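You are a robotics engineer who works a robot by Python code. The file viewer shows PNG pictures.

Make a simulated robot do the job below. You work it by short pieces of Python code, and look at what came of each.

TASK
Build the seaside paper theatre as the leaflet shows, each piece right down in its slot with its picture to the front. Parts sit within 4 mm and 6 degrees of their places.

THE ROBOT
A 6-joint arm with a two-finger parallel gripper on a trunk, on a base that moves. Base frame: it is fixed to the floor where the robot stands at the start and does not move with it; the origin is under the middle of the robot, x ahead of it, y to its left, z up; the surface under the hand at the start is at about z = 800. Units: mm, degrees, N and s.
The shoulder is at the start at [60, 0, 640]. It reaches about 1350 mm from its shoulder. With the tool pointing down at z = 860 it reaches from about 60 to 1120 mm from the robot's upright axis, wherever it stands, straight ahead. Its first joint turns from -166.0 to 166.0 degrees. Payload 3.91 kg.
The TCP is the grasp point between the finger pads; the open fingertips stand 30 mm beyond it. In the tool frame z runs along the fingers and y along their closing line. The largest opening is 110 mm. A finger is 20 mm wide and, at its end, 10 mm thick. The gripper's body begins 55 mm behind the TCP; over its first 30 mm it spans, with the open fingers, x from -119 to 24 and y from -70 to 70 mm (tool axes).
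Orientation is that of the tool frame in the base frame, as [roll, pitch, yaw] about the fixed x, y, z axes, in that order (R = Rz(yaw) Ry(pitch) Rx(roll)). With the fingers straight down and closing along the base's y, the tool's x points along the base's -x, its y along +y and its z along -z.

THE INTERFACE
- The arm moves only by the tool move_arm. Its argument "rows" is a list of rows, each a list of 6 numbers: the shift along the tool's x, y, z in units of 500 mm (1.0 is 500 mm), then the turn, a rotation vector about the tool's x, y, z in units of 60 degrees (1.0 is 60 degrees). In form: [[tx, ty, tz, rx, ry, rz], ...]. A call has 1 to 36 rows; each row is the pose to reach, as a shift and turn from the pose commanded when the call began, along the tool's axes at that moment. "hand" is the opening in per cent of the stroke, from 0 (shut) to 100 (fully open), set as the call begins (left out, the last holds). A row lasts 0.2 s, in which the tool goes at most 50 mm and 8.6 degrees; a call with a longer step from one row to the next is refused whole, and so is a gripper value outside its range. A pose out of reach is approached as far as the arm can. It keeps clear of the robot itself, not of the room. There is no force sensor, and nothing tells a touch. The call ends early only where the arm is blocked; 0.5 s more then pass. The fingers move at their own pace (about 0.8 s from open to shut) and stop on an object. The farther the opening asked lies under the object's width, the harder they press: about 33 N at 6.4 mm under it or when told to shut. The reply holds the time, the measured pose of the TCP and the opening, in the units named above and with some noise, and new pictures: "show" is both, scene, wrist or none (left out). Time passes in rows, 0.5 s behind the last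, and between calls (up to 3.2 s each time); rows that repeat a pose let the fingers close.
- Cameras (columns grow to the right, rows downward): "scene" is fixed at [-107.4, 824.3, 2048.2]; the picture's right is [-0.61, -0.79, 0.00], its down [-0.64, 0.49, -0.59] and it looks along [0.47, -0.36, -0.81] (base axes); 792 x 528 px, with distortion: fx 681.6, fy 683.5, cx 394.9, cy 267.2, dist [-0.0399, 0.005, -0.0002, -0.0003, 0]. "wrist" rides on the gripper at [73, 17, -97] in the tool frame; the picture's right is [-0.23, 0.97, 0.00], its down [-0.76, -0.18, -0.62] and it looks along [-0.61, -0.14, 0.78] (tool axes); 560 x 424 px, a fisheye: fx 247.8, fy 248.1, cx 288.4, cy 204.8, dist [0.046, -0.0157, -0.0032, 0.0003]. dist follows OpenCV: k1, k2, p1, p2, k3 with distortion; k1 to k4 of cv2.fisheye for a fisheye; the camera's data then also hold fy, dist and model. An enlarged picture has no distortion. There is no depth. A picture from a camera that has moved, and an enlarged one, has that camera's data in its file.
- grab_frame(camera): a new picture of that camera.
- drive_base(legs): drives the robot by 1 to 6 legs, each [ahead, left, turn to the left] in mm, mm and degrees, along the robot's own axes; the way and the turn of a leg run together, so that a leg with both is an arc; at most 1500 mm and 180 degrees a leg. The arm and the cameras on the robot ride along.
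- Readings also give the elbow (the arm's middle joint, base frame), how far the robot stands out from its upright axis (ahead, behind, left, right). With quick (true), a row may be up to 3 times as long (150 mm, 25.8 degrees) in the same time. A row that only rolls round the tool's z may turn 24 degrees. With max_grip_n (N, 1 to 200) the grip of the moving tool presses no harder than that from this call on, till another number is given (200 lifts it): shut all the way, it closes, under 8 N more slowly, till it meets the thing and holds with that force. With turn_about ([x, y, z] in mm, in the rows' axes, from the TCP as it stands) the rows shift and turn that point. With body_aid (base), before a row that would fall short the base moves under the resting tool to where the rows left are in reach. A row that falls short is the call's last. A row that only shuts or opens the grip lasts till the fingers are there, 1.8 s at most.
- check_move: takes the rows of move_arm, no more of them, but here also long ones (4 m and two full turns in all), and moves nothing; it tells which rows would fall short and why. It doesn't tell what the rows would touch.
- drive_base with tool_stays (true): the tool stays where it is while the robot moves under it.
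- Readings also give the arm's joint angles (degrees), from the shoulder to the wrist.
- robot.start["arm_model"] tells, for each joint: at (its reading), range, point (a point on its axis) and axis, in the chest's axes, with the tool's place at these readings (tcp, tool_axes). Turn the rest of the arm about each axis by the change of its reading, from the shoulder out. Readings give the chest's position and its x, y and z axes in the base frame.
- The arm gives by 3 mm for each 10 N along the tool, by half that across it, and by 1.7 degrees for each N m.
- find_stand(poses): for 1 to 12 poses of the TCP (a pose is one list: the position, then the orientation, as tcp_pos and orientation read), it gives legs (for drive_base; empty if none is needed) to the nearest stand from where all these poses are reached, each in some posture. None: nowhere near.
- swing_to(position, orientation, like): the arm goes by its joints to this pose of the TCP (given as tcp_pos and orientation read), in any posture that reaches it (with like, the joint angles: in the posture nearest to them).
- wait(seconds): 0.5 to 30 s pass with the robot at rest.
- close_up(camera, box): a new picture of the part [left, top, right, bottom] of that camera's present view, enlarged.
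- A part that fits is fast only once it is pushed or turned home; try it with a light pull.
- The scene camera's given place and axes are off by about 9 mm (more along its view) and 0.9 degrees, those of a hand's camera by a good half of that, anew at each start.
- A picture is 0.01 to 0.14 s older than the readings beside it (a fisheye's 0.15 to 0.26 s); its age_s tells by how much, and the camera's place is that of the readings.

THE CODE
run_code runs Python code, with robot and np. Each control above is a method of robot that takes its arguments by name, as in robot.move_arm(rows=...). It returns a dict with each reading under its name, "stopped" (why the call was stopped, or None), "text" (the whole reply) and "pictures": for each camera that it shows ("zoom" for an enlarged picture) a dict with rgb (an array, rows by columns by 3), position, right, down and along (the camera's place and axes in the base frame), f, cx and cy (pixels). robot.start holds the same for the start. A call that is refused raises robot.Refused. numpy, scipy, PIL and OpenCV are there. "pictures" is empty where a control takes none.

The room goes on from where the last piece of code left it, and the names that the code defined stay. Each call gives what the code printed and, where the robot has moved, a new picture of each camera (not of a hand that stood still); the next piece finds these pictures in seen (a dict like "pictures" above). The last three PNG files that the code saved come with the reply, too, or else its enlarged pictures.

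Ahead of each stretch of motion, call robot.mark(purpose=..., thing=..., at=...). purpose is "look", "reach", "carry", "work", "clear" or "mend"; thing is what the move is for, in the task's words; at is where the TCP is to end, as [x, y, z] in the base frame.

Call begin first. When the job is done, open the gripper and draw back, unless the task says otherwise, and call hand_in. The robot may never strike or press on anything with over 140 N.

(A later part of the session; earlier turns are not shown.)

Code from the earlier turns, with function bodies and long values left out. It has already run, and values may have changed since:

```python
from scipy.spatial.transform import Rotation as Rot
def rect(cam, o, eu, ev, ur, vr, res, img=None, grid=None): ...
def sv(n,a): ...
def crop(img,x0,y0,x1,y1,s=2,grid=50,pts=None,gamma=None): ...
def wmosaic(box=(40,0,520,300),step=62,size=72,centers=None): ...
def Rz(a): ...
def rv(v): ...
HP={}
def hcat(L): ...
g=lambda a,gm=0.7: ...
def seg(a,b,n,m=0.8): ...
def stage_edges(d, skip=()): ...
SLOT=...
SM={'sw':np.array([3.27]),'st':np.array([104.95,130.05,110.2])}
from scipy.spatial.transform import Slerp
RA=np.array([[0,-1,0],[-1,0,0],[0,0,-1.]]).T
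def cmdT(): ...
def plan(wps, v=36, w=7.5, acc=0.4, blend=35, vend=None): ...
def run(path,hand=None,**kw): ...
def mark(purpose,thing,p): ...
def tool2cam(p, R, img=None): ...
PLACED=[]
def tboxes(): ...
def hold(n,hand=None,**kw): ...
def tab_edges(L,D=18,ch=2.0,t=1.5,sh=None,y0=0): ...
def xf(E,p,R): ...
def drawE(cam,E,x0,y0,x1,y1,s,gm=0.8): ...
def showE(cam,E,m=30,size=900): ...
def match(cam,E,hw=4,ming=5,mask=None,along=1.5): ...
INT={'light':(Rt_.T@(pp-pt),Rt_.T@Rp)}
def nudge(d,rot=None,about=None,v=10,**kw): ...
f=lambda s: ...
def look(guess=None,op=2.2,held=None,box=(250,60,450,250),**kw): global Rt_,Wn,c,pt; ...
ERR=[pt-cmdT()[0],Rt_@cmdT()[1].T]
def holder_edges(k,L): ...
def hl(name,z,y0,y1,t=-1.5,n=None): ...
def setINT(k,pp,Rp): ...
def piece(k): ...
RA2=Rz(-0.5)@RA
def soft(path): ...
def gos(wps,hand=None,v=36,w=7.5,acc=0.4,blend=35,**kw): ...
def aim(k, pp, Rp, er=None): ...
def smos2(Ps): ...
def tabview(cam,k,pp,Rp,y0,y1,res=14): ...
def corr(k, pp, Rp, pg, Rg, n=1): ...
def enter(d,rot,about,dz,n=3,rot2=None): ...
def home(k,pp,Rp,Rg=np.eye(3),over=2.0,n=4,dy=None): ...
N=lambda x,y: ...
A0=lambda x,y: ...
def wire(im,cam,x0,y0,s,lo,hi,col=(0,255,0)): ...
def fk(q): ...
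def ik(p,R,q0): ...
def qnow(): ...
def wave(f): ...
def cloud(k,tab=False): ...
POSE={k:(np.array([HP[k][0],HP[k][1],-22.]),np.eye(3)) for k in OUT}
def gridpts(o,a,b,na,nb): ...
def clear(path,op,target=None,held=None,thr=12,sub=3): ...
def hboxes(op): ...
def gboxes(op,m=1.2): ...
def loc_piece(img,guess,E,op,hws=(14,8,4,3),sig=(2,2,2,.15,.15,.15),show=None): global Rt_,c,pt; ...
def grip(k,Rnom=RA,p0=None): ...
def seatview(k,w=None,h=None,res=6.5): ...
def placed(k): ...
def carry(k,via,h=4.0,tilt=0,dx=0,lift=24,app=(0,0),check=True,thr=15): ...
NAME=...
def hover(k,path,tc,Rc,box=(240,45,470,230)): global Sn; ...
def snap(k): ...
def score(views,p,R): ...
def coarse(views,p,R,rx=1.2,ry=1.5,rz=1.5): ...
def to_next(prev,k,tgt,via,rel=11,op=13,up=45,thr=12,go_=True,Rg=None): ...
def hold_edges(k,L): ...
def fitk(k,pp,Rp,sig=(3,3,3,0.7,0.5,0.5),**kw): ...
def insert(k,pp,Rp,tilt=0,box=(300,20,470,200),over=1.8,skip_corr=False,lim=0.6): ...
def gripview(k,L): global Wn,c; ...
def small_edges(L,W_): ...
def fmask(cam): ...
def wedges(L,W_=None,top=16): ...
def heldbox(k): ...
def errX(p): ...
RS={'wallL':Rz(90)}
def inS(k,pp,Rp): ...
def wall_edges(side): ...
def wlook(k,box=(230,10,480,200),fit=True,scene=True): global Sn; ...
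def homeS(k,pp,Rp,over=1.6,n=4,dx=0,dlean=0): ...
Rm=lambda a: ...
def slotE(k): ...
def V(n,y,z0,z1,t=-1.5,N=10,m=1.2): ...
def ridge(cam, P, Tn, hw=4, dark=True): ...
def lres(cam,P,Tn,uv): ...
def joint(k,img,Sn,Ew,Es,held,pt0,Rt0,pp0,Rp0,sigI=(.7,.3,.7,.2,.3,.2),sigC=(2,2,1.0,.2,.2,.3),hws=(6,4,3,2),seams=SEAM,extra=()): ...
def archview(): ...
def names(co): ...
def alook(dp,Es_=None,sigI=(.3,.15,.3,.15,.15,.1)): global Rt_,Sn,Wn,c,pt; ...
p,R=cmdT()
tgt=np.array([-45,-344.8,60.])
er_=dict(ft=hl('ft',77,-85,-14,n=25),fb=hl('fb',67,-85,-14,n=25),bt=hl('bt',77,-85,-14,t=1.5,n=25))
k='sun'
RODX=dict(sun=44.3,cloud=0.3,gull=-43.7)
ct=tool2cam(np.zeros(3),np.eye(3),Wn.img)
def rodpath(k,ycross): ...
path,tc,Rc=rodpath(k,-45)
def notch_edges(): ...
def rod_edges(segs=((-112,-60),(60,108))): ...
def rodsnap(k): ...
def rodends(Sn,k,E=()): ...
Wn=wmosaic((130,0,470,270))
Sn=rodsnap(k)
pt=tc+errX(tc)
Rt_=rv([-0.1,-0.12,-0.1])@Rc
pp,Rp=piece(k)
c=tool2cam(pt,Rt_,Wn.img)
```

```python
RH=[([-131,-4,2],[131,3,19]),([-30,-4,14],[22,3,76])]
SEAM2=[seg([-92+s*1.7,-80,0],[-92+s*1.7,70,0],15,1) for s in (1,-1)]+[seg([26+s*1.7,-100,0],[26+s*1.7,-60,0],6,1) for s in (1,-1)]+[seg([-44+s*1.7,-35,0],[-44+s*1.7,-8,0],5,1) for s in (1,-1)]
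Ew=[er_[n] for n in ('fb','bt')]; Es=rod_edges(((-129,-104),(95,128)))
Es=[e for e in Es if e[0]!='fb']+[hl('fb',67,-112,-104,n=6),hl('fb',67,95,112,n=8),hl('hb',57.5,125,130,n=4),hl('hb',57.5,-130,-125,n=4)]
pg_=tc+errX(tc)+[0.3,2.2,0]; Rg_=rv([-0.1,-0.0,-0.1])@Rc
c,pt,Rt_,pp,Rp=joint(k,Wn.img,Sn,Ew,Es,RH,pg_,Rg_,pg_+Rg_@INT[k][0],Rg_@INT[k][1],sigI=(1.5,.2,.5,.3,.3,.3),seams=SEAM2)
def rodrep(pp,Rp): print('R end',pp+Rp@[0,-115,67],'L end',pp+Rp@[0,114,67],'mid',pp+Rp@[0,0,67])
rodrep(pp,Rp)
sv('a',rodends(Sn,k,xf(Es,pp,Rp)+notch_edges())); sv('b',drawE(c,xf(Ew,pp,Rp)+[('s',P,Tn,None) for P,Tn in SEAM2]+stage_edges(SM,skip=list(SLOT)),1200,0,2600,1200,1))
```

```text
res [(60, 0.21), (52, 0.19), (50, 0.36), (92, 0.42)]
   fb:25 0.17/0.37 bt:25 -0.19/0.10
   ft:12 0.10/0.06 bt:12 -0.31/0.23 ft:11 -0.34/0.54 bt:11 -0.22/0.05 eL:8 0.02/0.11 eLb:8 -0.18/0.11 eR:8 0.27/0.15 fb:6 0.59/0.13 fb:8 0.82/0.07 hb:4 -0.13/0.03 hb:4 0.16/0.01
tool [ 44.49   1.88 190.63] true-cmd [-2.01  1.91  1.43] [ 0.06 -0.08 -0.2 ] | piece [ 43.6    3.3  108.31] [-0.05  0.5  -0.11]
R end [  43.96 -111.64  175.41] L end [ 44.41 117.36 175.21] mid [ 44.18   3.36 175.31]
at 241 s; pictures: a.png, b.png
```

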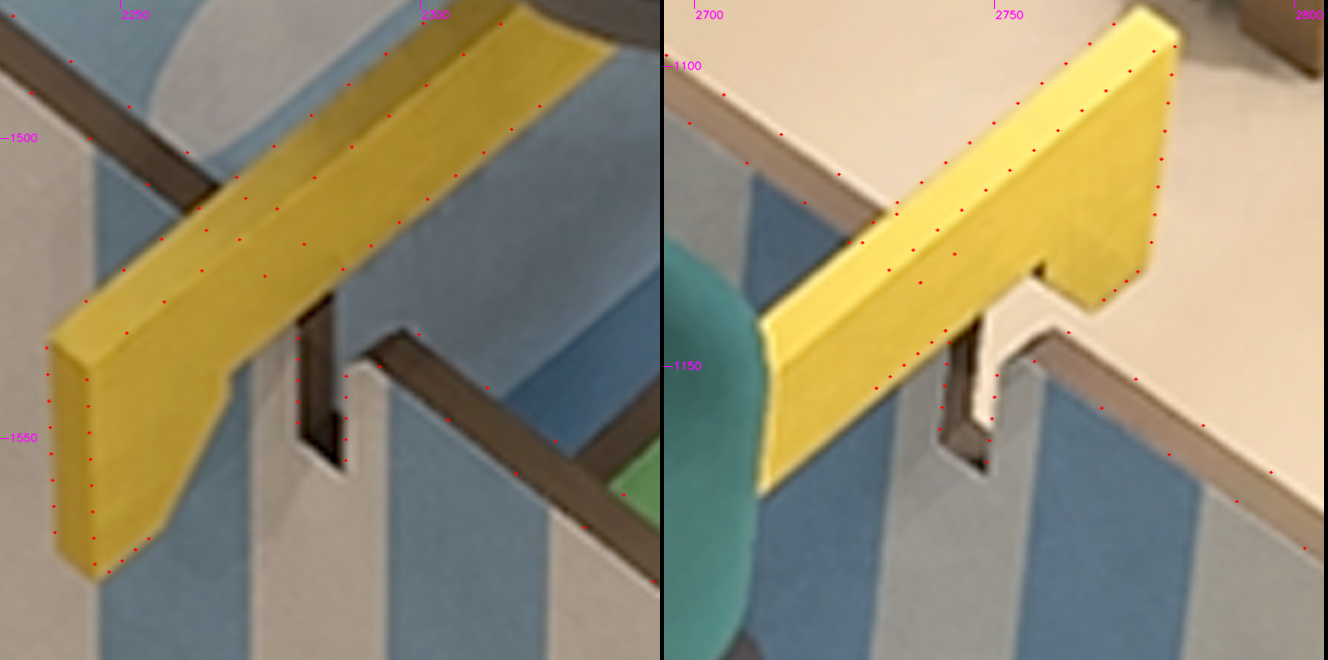

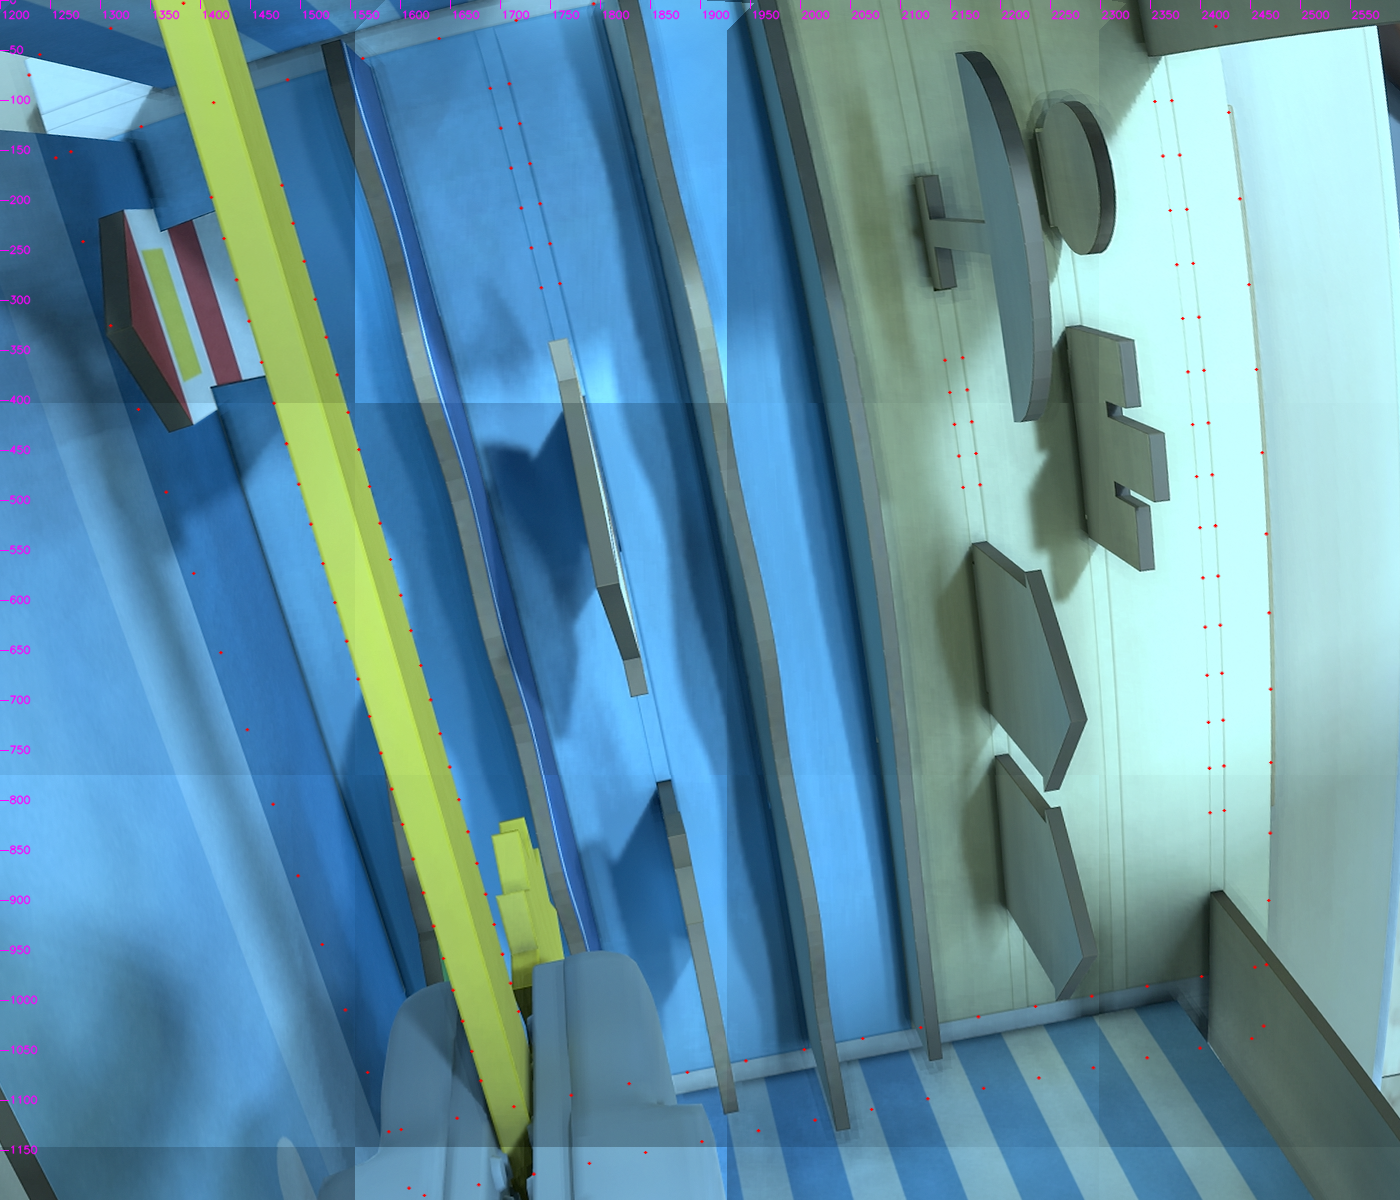

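```python
def rodhome(k,pp,Rp,xr,xl,over=1.3,dy=None):
    eR=pp+Rp@[0,-115,67]; eL=pp+Rp@[0,114,67]; mid=(eR+eL)/2
    yaw=-np.degrees(((xl-eL[0])-(xr-eR[0]))/229); tilt=-np.degrees((eL[2]-eR[2])/229)
    p,R=cmdT(); d=np.array([(xr+xl)/2-mid[0],-(pp+Rp@[0,0,67])[1] if dy is None else dy,0]); R2=rv([tilt if abs(tilt)>0.15 else 0,0,yaw if abs(yaw)>0.08 else 0])@R
    dz=mid[2]-158+over; h=mid[2]-170; print(d,yaw,tilt,dz)
    zs=[0.25*h,0.6*h,h+0.3,h+3.5,h+8,dz]; fr=[0.55,0.95,1,1,1,1]; sl=Slerp([0,1],Rot.from_matrix([R,R2]))
    return run(soft([(p+d*f_-[0,0,z_],sl(f_).as_matrix()) for z_,f_ in zip(zs,fr)]))
def rodlook(k,dp):
    global Wn,Sn,c,pt,Rt_
    Wn=wmosaic((130,0,470,270)); Sn=rodsnap(k)
    pg_=cmdT()[0]+ERR[0]+dp; Rg_=ERR[1]@cmdT()[1]
    c,pt,Rt_,pp,Rp=joint(k,Wn.img,Sn,Ew,Es,RH,pg_,Rg_,pg_+Rg_@INT[k][0],Rg_@INT[k][1],sigI=(.7,.2,.5,.3,.3,.3),sigC=(2,2,2,.3,.3,.3),seams=SEAM2); rodrep(pp,Rp)
    sv('a',rodends(Sn,k,xf(Es,pp,Rp))); return pp,Rp
ERR[0]=pt-cmdT()[0]; ERR[1]=Rt_@cmdT()[1].T; setINT(k,pp,Rp)
mark('work','sun rod',cmdT()[0]+[0,-3,-18]); rodhome(k,pp,Rp,44.4,44.2)
pp,Rp=rodlook(k,np.array([0,0,1.2]))
```

```text
[ 0.12 -3.36  0.  ] 0.164116124433743 0.0491481658419645 18.611894330450628
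t 242.6 cmd [ 46.62  -3.38 170.59] read-cmd [-0.5  -0.87  2.85] rot [-0.15  0.18 -0.22] open 2.3 j [-28.5, -5.6, 0.0, 102.9, -0.1, 82.5, -70.2]
res [(60, 0.19), (52, 0.16), (49, 0.1), (79, 0.49)]
   fb:24 -0.01/0.12 bt:25 -0.02/0.07
   ft:12 0.13/0.04 bt:12 -0.14/0.10 ft:11 -0.04/0.23 bt:12 -0.18/0.07 eL:7 0.69/0.98 eLb:8 -0.25/0.35 fb:6 0.30/0.36 fb:7 0.75/0.45 hb:3 -0.38/0.11 hb:1 -0.41/0.00
tool [ 44.28  -3.28 174.66] true-cmd [-2.34  0.1   4.07] [ 0.12 -0.17 -0.32] | piece [43.39  0.38 92.12] [-0.15  0.56 -0.04]
R end [  43.97 -114.45  159.41] L end [ 44.12 114.55 158.82] mid [ 44.05   0.55 159.11]
at 243 s; pictures: scene, wrist, a.png
```

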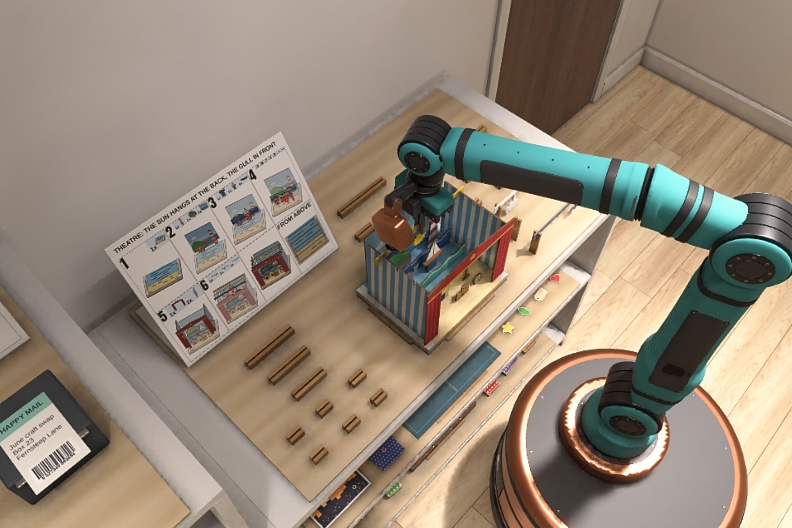

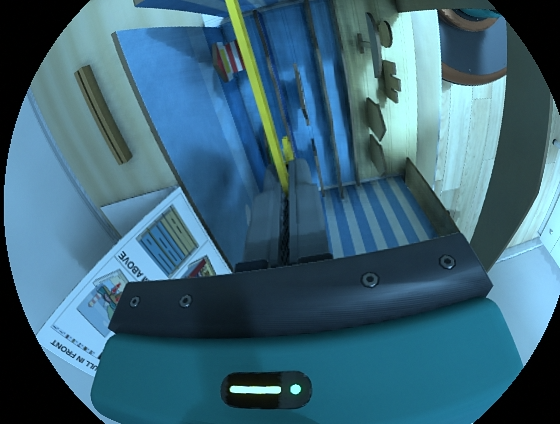

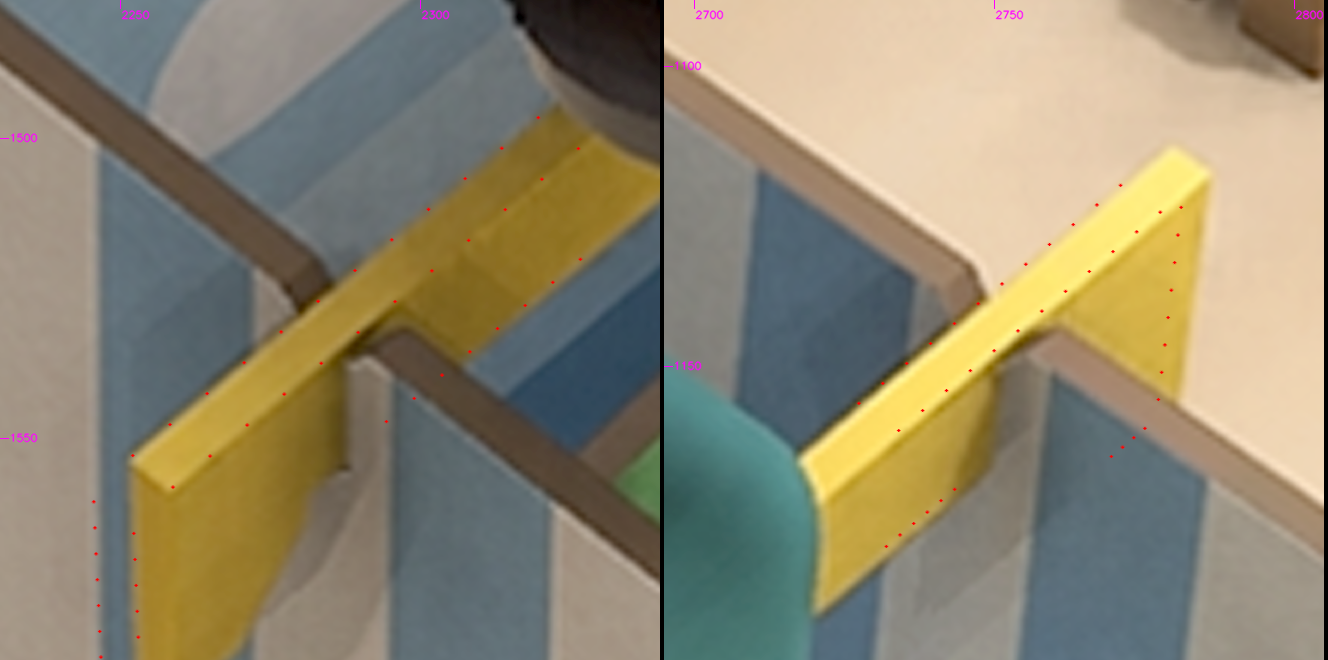

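```python
p,R=cmdT()
run(soft([(p+[0,0.2,2.0],R),(p+[0,0.7,2.9],R),(p+[0,1.2,2.9],R),(p+[0,1.5,2.2],R),(p+[0,1.5,1.3],R)]))
ERR[0]=np.array([-2.3,0.2,2.0])
pp,Rp=rodlook(k,np.array([0,0,0.6]))
```

```text
t 244.1 cmd [ 46.62  -1.88 171.89] read-cmd [-0.31  0.13  2.65] rot [-0.05  0.18 -0.22] open 2.3 j [-28.7, -5.6, 0.0, 102.9, -0.1, 82.5, -70.0]
res [(59, 0.17), (52, 0.18), (50, 0.3), (81, 0.47)]
   fb:25 -0.00/0.39 bt:25 -0.06/0.09
   ft:12 0.06/0.04 bt:12 -0.23/0.05 ft:11 0.00/0.58 bt:11 -0.15/0.07 eL:1 -0.28/0.00 eLb:8 -0.05/0.18 eR:8 0.19/0.21 fb:6 0.27/0.44 fb:6 0.81/0.02 hb:4 -0.25/0.04 hb:2 -0.34/1.69
tool [ 44.4   -1.34 174.7 ] true-cmd [-2.22  0.54  2.82] [ 0.1  -0.1  -0.31] | piece [43.35  0.13 92.24] [-0.01  0.65  0.03]
R end [  44.18 -114.86  159.25] L end [ 44.04 114.14 159.21] mid [ 44.11   0.14 159.23]
at 244 s; pictures: scene, wrist, a.png
```

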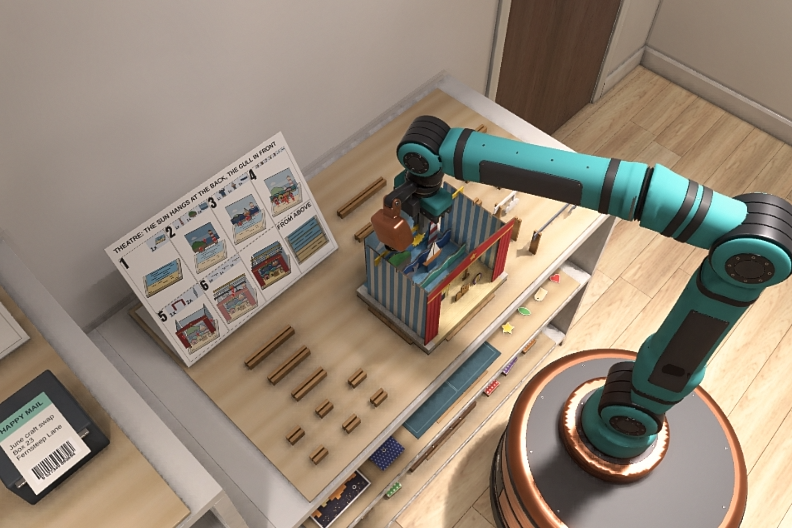

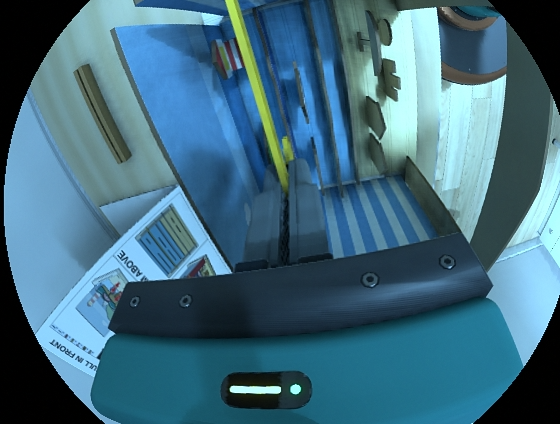

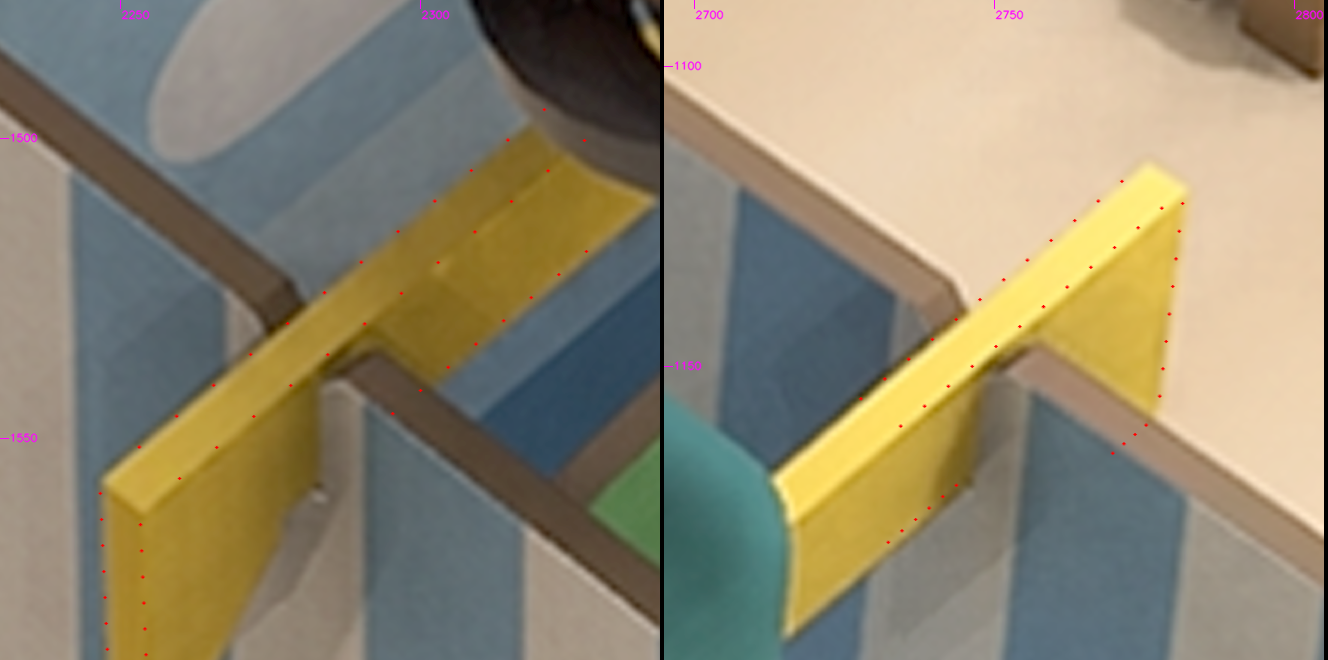

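```python
POSE['sun']=(np.array([44.1,0,92.]),np.eye(3)); POSE['wallL']=(np.array([0.2,117,-18.]),Rz(90)@rv([0,-0.5,0])); POSE['wallR']=(np.array([0.4,-117,-18.]),Rz(-90)@rv([0,-1.0,0]))
def torod(prev,k):
    global tgt,Wn,c
    p,R=cmdT()
    tgt=np.array([HP[k][0],-344.8,60.]); tc=tgt-np.array([-0.3,1.0,0.5])
    path=soft(plan([(p+[0,0,56],R,22,14),(np.array([0.3*p[0]+0.7*tc[0],-215,228.]),RA2,36,60),(tc+[0,0,60],RA2,36,35),(tc,RA2,16)]))
    clear(path,17.6,target=k,thr=20)
    mark('clear',NAME[prev],p+[0,0,56]); hold(1,16)
    mark('reach',NAME[k],tc); run(path+[path[-1]])
    Wn=wmosaic((170,0,400,270)); c=tool2cam(tgt,RA2,Wn.img)
    sv('a',showE(c,xf(list(er_.values()),*POSE[k]),m=200,size=800))
    Sn=rodsnap(prev); sv('b',rodends(Sn,prev,xf(Es,*POSE[prev])+notch_edges()))
torod('sun','cloud')
```

```text
rows 21 clear {('tip1', 'sun'): (7.0, 1), ('fin1', 'sun'): (7.6, 0), ('tip-1', 'sun'): (7.5, 1), ('fin-1', 'sun'): (8.0, 0)} | j range [ -29.  -11.   98.   -0.   71. -109.] [ 10.  -5. 117.  -0.  89. -71.]
t 244.7 cmd [ 46.62  -1.88 171.89] read-cmd [ 0.45 -0.19  0.25] rot [-0.15  0.28 -0.22] open 17.2 j [-28.7, -5.5, 0.0, 102.9, -0.1, 82.5, -70.1]
t 249.7 cmd [  10.3 -345.8   59.5] read-cmd [ 0.34 -1.62  0.93] rot [-0.1   0.1   0.22] open 17.2 j [10.2, -7.8, 0.0, 116.9, 0.0, 70.7, -108.9]
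at 250 s; pictures: scene, wrist, a.png, b.png
```

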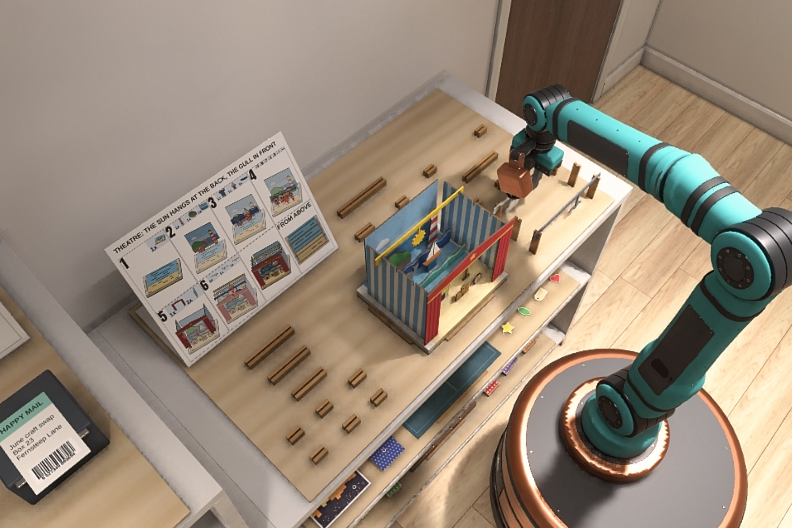

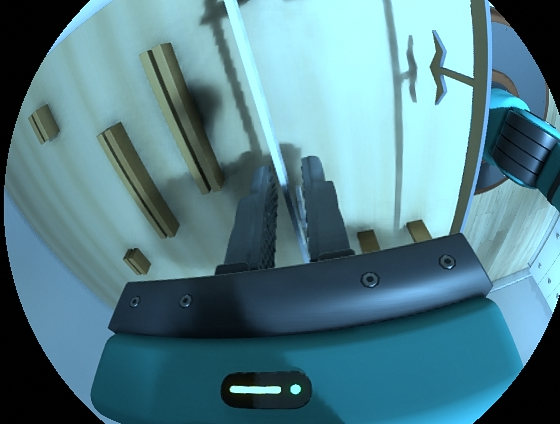

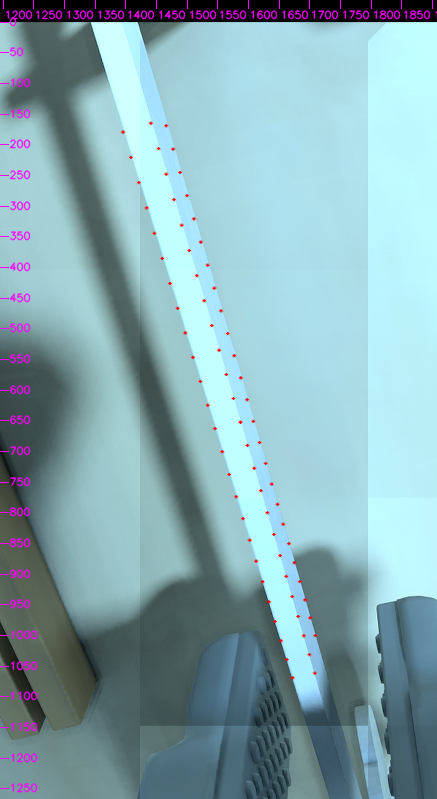

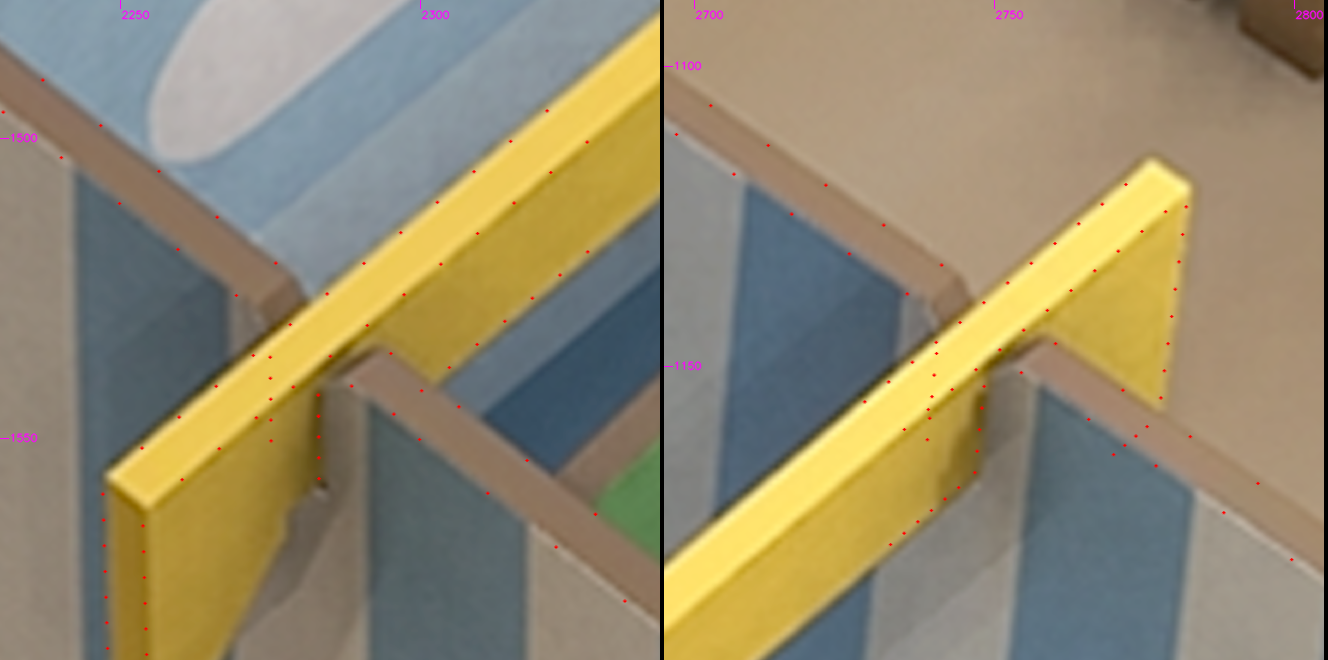

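```python
print('sun INT',INT['sun'][0],Rot.from_matrix(INT['sun'][1]@RA).as_rotvec(degrees=True))
def rodcarry(k,yc,x0=-1.2,dy=-1.3):
    global pt,Rt_,Wn,Sn,c,tc,Rc,RH
    RS[k]=np.eye(3); pt,Rt_=tgt+[0,0,0.3],RA2.copy(); grip(k)
    INT[k]=(np.array([x0,INT['sun'][0][1],82.3]),INT['sun'][1].copy())
    p,R=cmdT(); Rsun=rv([0,0.5,0]); tc,Rc=aim(k,[RODX[k]-0.65,dy,91.7+12+3.5],Rsun)
    wps=[(p+[0,0,22],R,14,6),(np.array([0.4*p[0]+0.6*tc[0],-305,258.]),R,36,45),(np.array([tc[0],yc,266.]),Rc,36,35),(tc+[0,0,22],Rc,30,12),(tc,Rc,12)]
    path=soft(plan(wps)); clear(path,2.2,held=k,thr=25); return path
def rodhover(k,path):
    global pt,Rt_,Wn,Sn,c
    mark('carry',NAME[k],tc-[0,0,16]); run(path+[path[-1]])
    Wn=wmosaic((130,0,470,270)); Sn=rodsnap(k)
    pt=tc+errX(tc)+[0.3,1.3,0.5]; Rt_=rv([0,-0.1,-0.2])@Rc; pp,Rp=piece(k); c=tool2cam(pt,Rt_,Wn.img)
    sv('a',rodends(Sn,k,xf(Es,pp,Rp)+notch_edges())); return pp,Rp
k='cloud'; path=rodcarry(k,-45); print(tc)
```

```text
sun INT [-1.4   1.28 82.31] [-0.77  0.06 -0.3 ]
t 250.4 cmd [  10.3 -345.8   59.5] read-cmd [ 0.25 -0.9  -0.47] rot [-0.1   0.1   0.22] open 2.2 j [10.1, -7.7, 0.0, 116.9, 0.0, 70.7, -108.8]
in tool [ 0.   0.2 82.3]
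rows 22 clear {('HELD', 'wallR'): (4.2, 21), ('HELD', 'wallL'): (2.0, 21)} | j range [ -30.  -12.   99.   -0.   71. -109.] [ 10.  -8. 117.   0.  92. -69.]
[  2.87  -2.69 188.7 ]
at 250 s; pictures: scene, wrist
```

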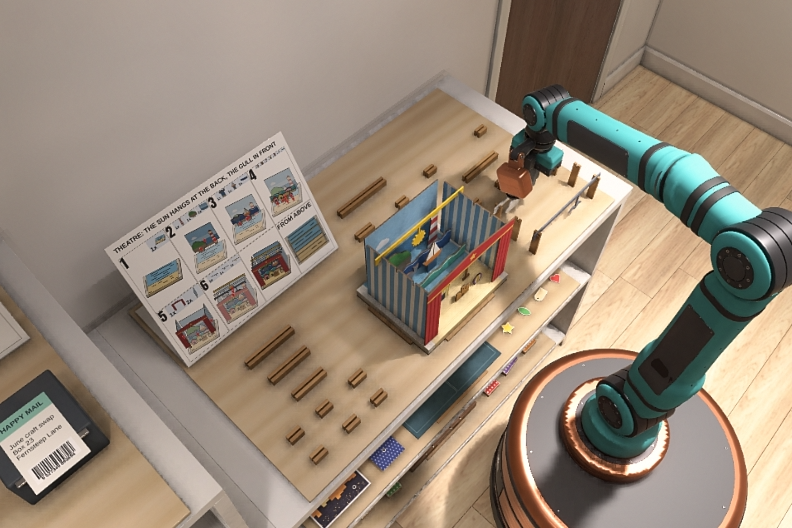

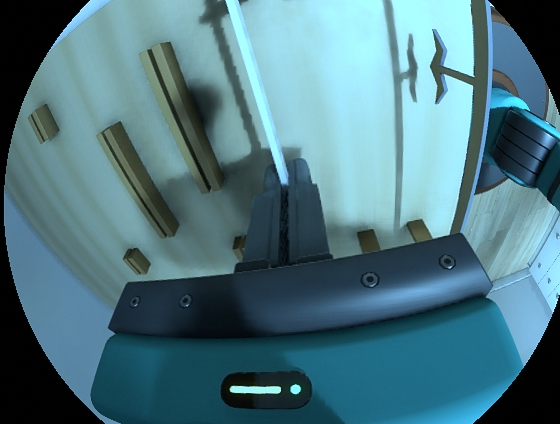

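```python
pp,Rp=rodhover(k,path)
sv('b',drawE(c,xf(Ew,pp,Rp)+[('s',P,Tn,None) for P,Tn in SEAM2]+stage_edges(SM,skip=list(SLOT)),1100,0,2500,1200,0.9))
```

```text
t 255.6 cmd [  2.87  -2.69 188.7 ] read-cmd [ 0.2  -0.43  0.23] rot [-0.36  0.25 -0.07] open 2.2 j [-30.3, -9.5, 0.0, 104.9, -0.1, 84.5, -68.4]
piece [ -0.08   0.15 107.7 ] [ 0.1   0.52 -0.1 ]
at 256 s; pictures: scene, wrist, a.png, b.png
```

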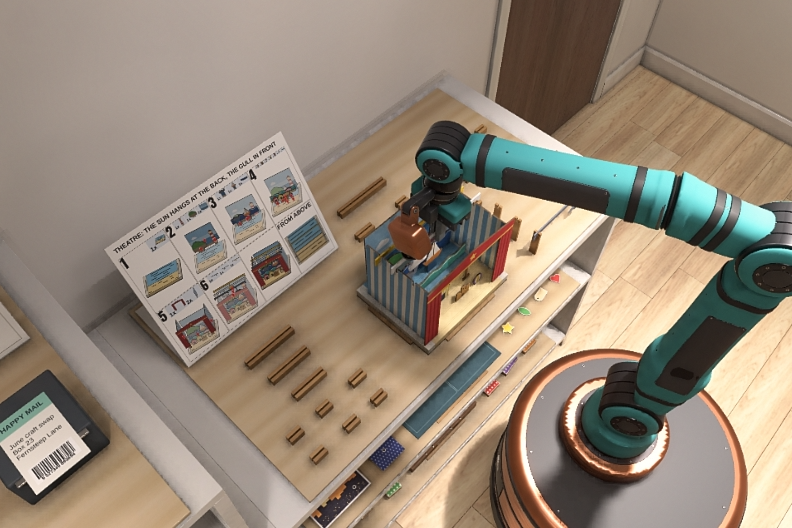

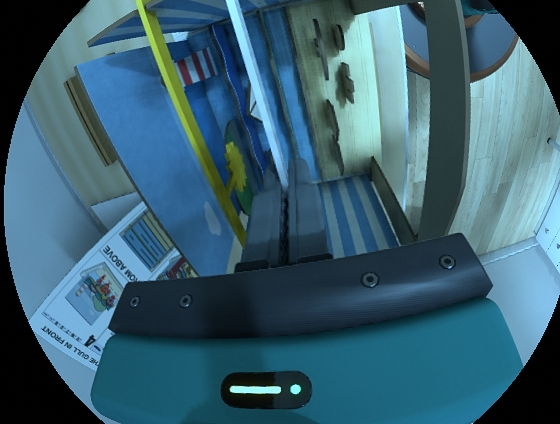

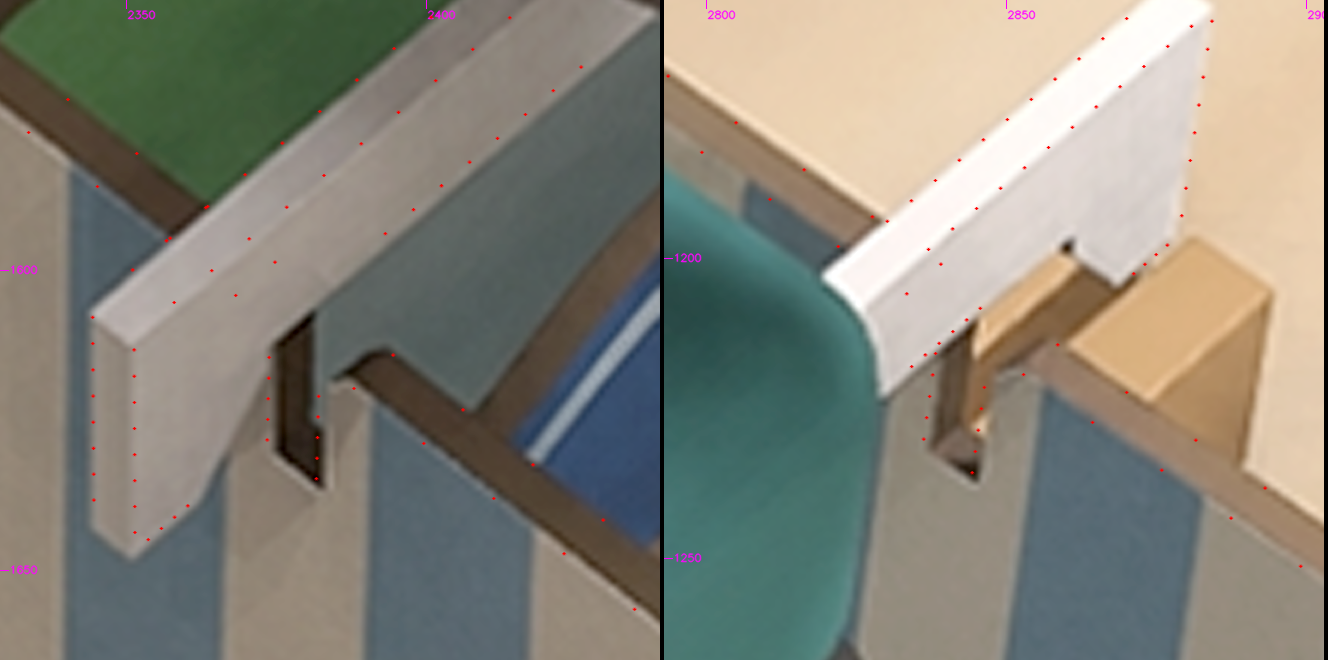

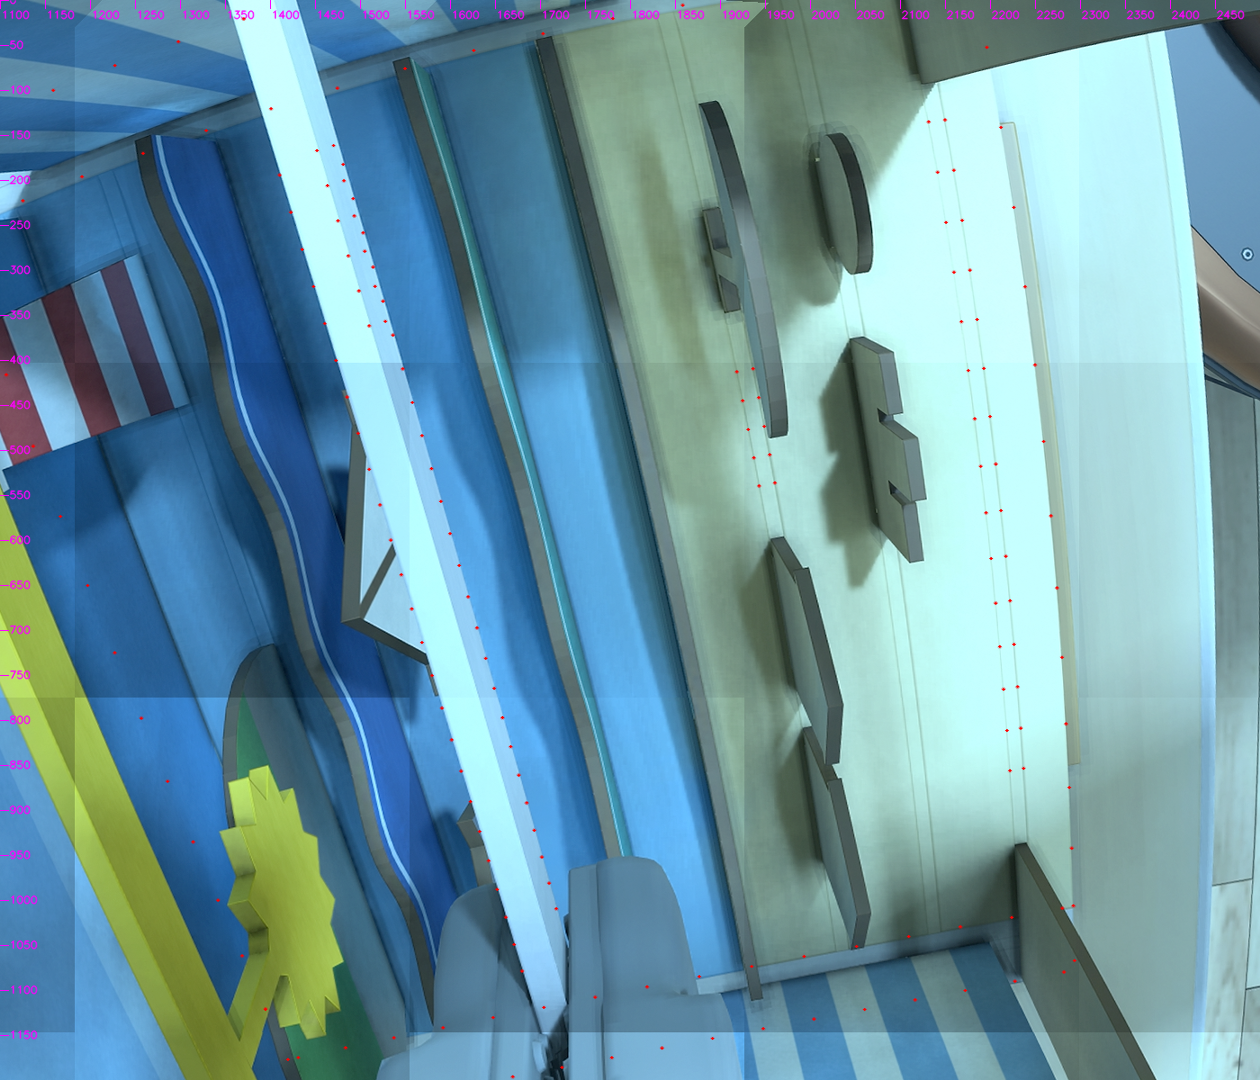

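```python
SEAM2=[seg([-92+s*1.7,-80,0],[-92+s*1.7,70,0],15,1) for s in (1,-1)]+[seg([-68+s*1.7,20,0],[-68+s*1.7,100,0],8,1) for s in (1,-1)]+[seg([-44+s*1.7,-22,0],[-44+s*1.7,-2,0],4,1) for s in (1,-1)]
RH=[([-131,-4,2],[131,3,19]),([-131,-48,2],[131,-38,19]),([-30,-48,14],[22,-38,80])]
c,pt,Rt_,pp,Rp=joint(k,Wn.img,Sn,Ew,Es,RH,pt,Rt_,pp,Rp,sigI=(1.5,.2,.5,.3,.3,.3),seams=SEAM2,hws=(4,3,2)); rodrep(pp,Rp)
sv('a',rodends(Sn,k,xf(Es,pp,Rp)))
```

```text
res [(66, 0.19), (53, 0.17), (50, 0.56), (92, 0.36)]
   fb:25 0.02/0.11 bt:25 -0.14/0.76
   ft:12 0.13/0.05 bt:12 -0.12/0.09 ft:11 -0.21/0.43 bt:12 -0.18/0.04 eL:7 0.09/0.15 eLb:8 -0.06/0.15 eR:8 -0.02/0.34 fb:6 0.44/0.17 fb:8 0.74/0.03 hb:4 -0.21/0.02 hb:4 -0.54/0.53
tool [  1.09  -1.54 190.32] true-cmd [-1.78  1.15  1.62] [-0.14 -0.03 -0.16] | piece [ -0.     0.15 107.35] [-0.06  0.68 -0.08]
R end [   0.63 -114.78  174.46] L end [  0.95 114.22 174.23] mid [  0.79   0.22 174.34]
at 256 s; pictures: a.png
```

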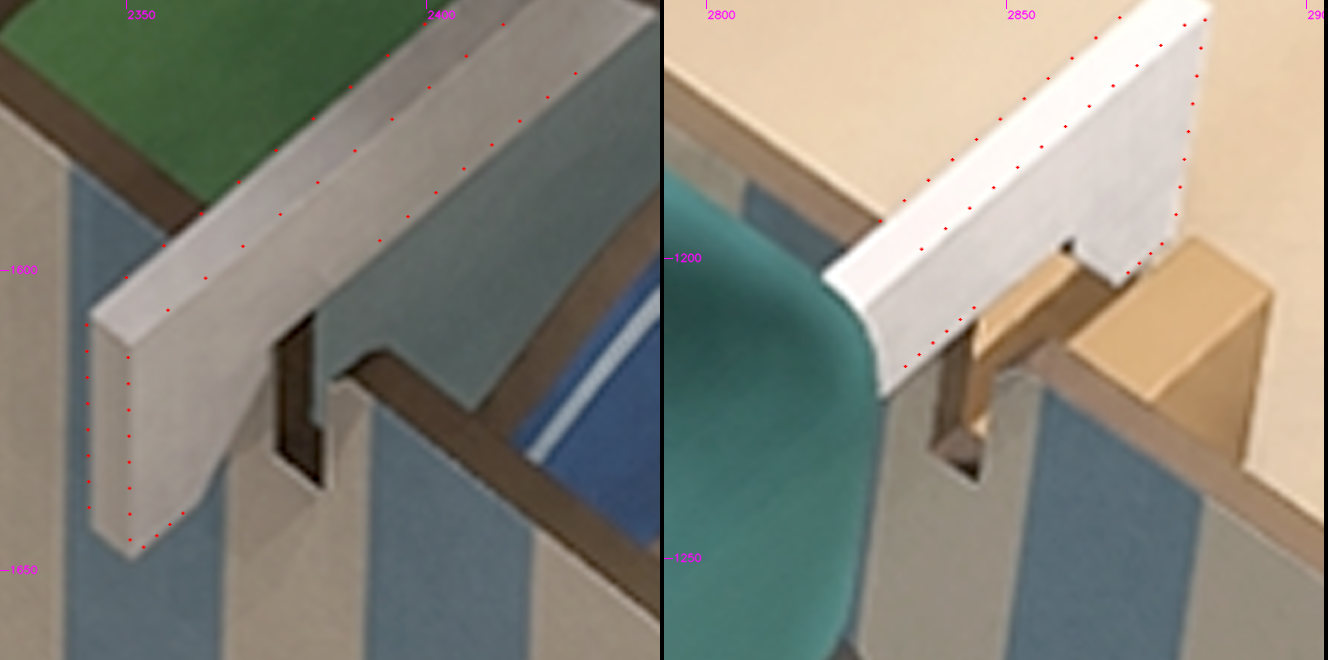

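```python
ERR[0]=pt-cmdT()[0]; ERR[1]=Rt_@cmdT()[1].T; setINT(k,pp,Rp)
mark('work','cloud rod',cmdT()[0]+[0,0,-16]); rodhome(k,pp,Rp,0.1,0.3,over=0.4,dy=0)
pp,Rp=rodlook(k,np.array([0,0,1.5]))
```

```text
[-0.59  0.    0.  ] 0.029760080659379535 0.0589411268824091 16.743649056133442
t 257.3 cmd [  2.28  -2.69 171.96] read-cmd [0.47 0.13 0.77] rot [-0.26  0.25 -0.07] open 2.2 j [-30.2, -9.5, 0.0, 106.6, -0.1, 82.9, -68.5]
res [(63, 0.18), (54, 0.16), (50, 0.09), (81, 0.48)]
   fb:25 0.01/0.08 bt:25 -0.04/0.10
   ft:12 0.23/0.08 bt:12 -0.20/0.06 ft:8 0.03/0.18 bt:11 -0.11/0.06 eL:6 0.23/0.37 eLb:8 -0.01/0.22 eR:8 -0.08/0.18 fb:4 0.11/0.85 fb:6 0.62/0.55 hb:4 -0.44/0.05 hb:2 0.73/1.36
tool [  0.18  -2.34 175.21] true-cmd [-2.1   0.35  3.24] [-0.13 -0.06 -0.15] | piece [-0.93 -0.74 92.11] [-0.02  0.72 -0.05]
R end [  -0.19 -115.71  159.15] L end [  0.02 113.29 159.06] mid [ -0.09  -0.71 159.1 ]
at 257 s; pictures: scene, wrist, a.png
```

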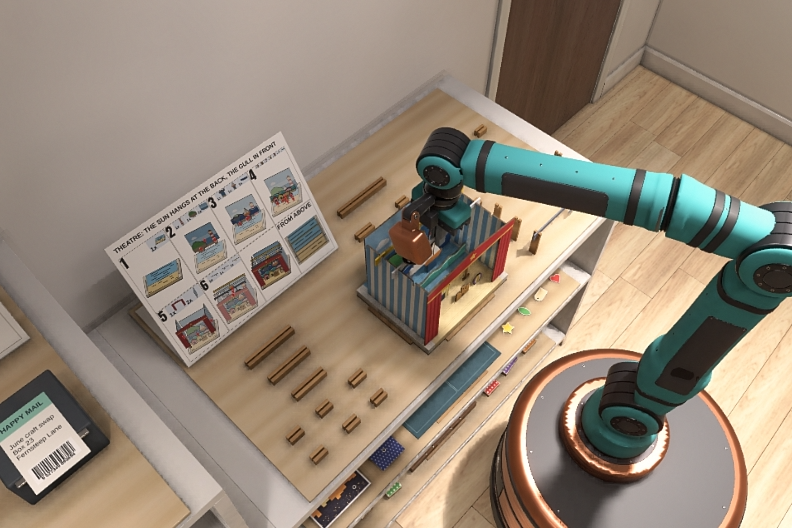

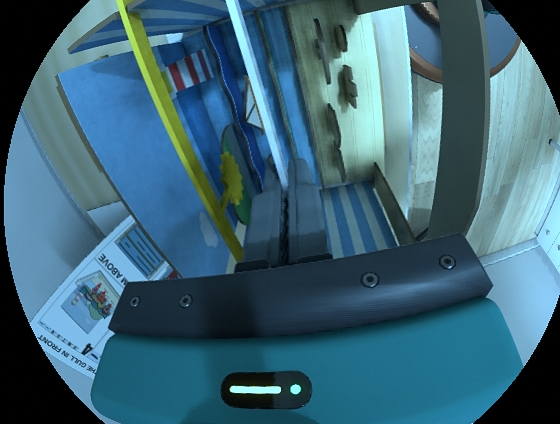

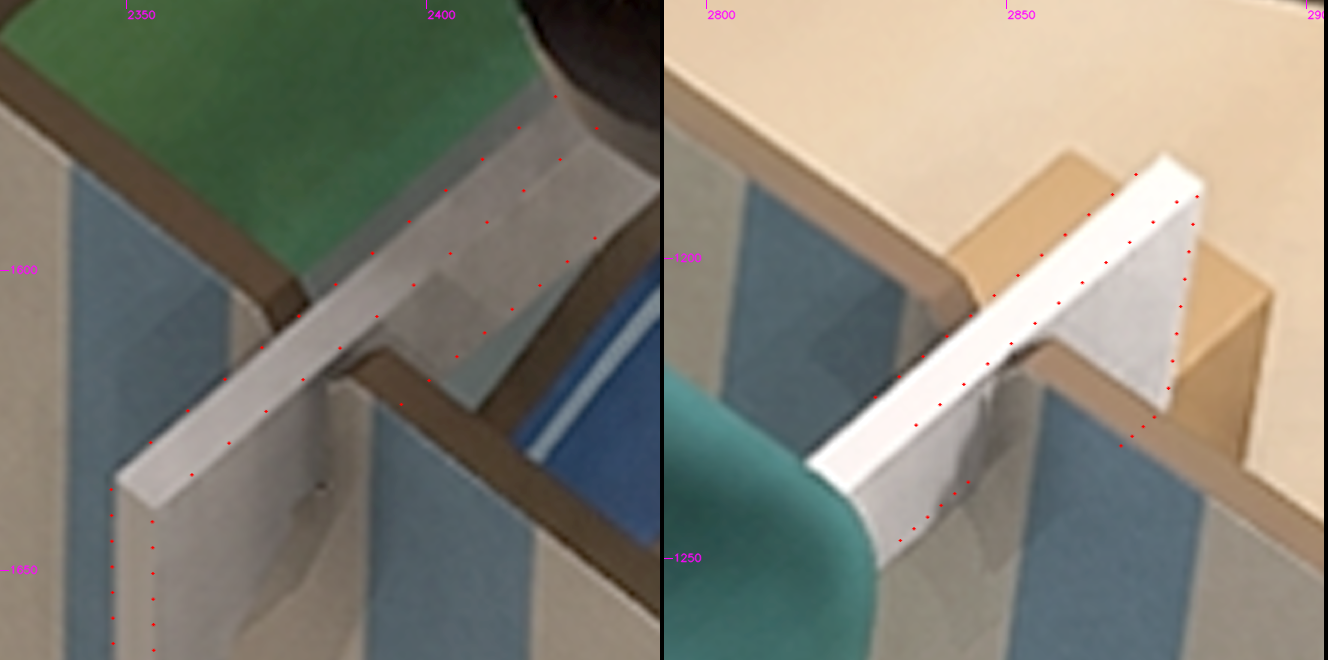

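```python
POSE['cloud']=(np.array([0,-0.7,92.]),np.eye(3))
torod('cloud','gull')
```

```text
rows 21 clear {('tip1', 'cloud'): (7.2, 1), ('fin1', 'cloud'): (7.9, 0), ('tip-1', 'cloud'): (7.2, 0), ('fin-1', 'cloud'): (7.9, 0), ('fin-1', 'sun'): (19.1, 0)} | j range [ -30.  -20.  102.   -0.   72. -114.] [ 15. -10. 126.   0.  90. -69.]
t 257.9 cmd [  2.28  -2.69 171.96] read-cmd [ 1.42 -0.93 -1.03] rot [-0.26  0.25 -0.07] open 17.1 j [-30.2, -9.5, 0.0, 106.8, -0.1, 82.7, -68.5]
t 262.9 cmd [ -99.7 -345.8   59.5] read-cmd [ 1.43 -0.82  0.63] rot [0.   0.1  0.22] open 17.1 j [15.3, -18.0, 0.0, 125.5, 0.0, 72.4, -114.0]
at 263 s; pictures: scene, wrist, a.png, b.png
```

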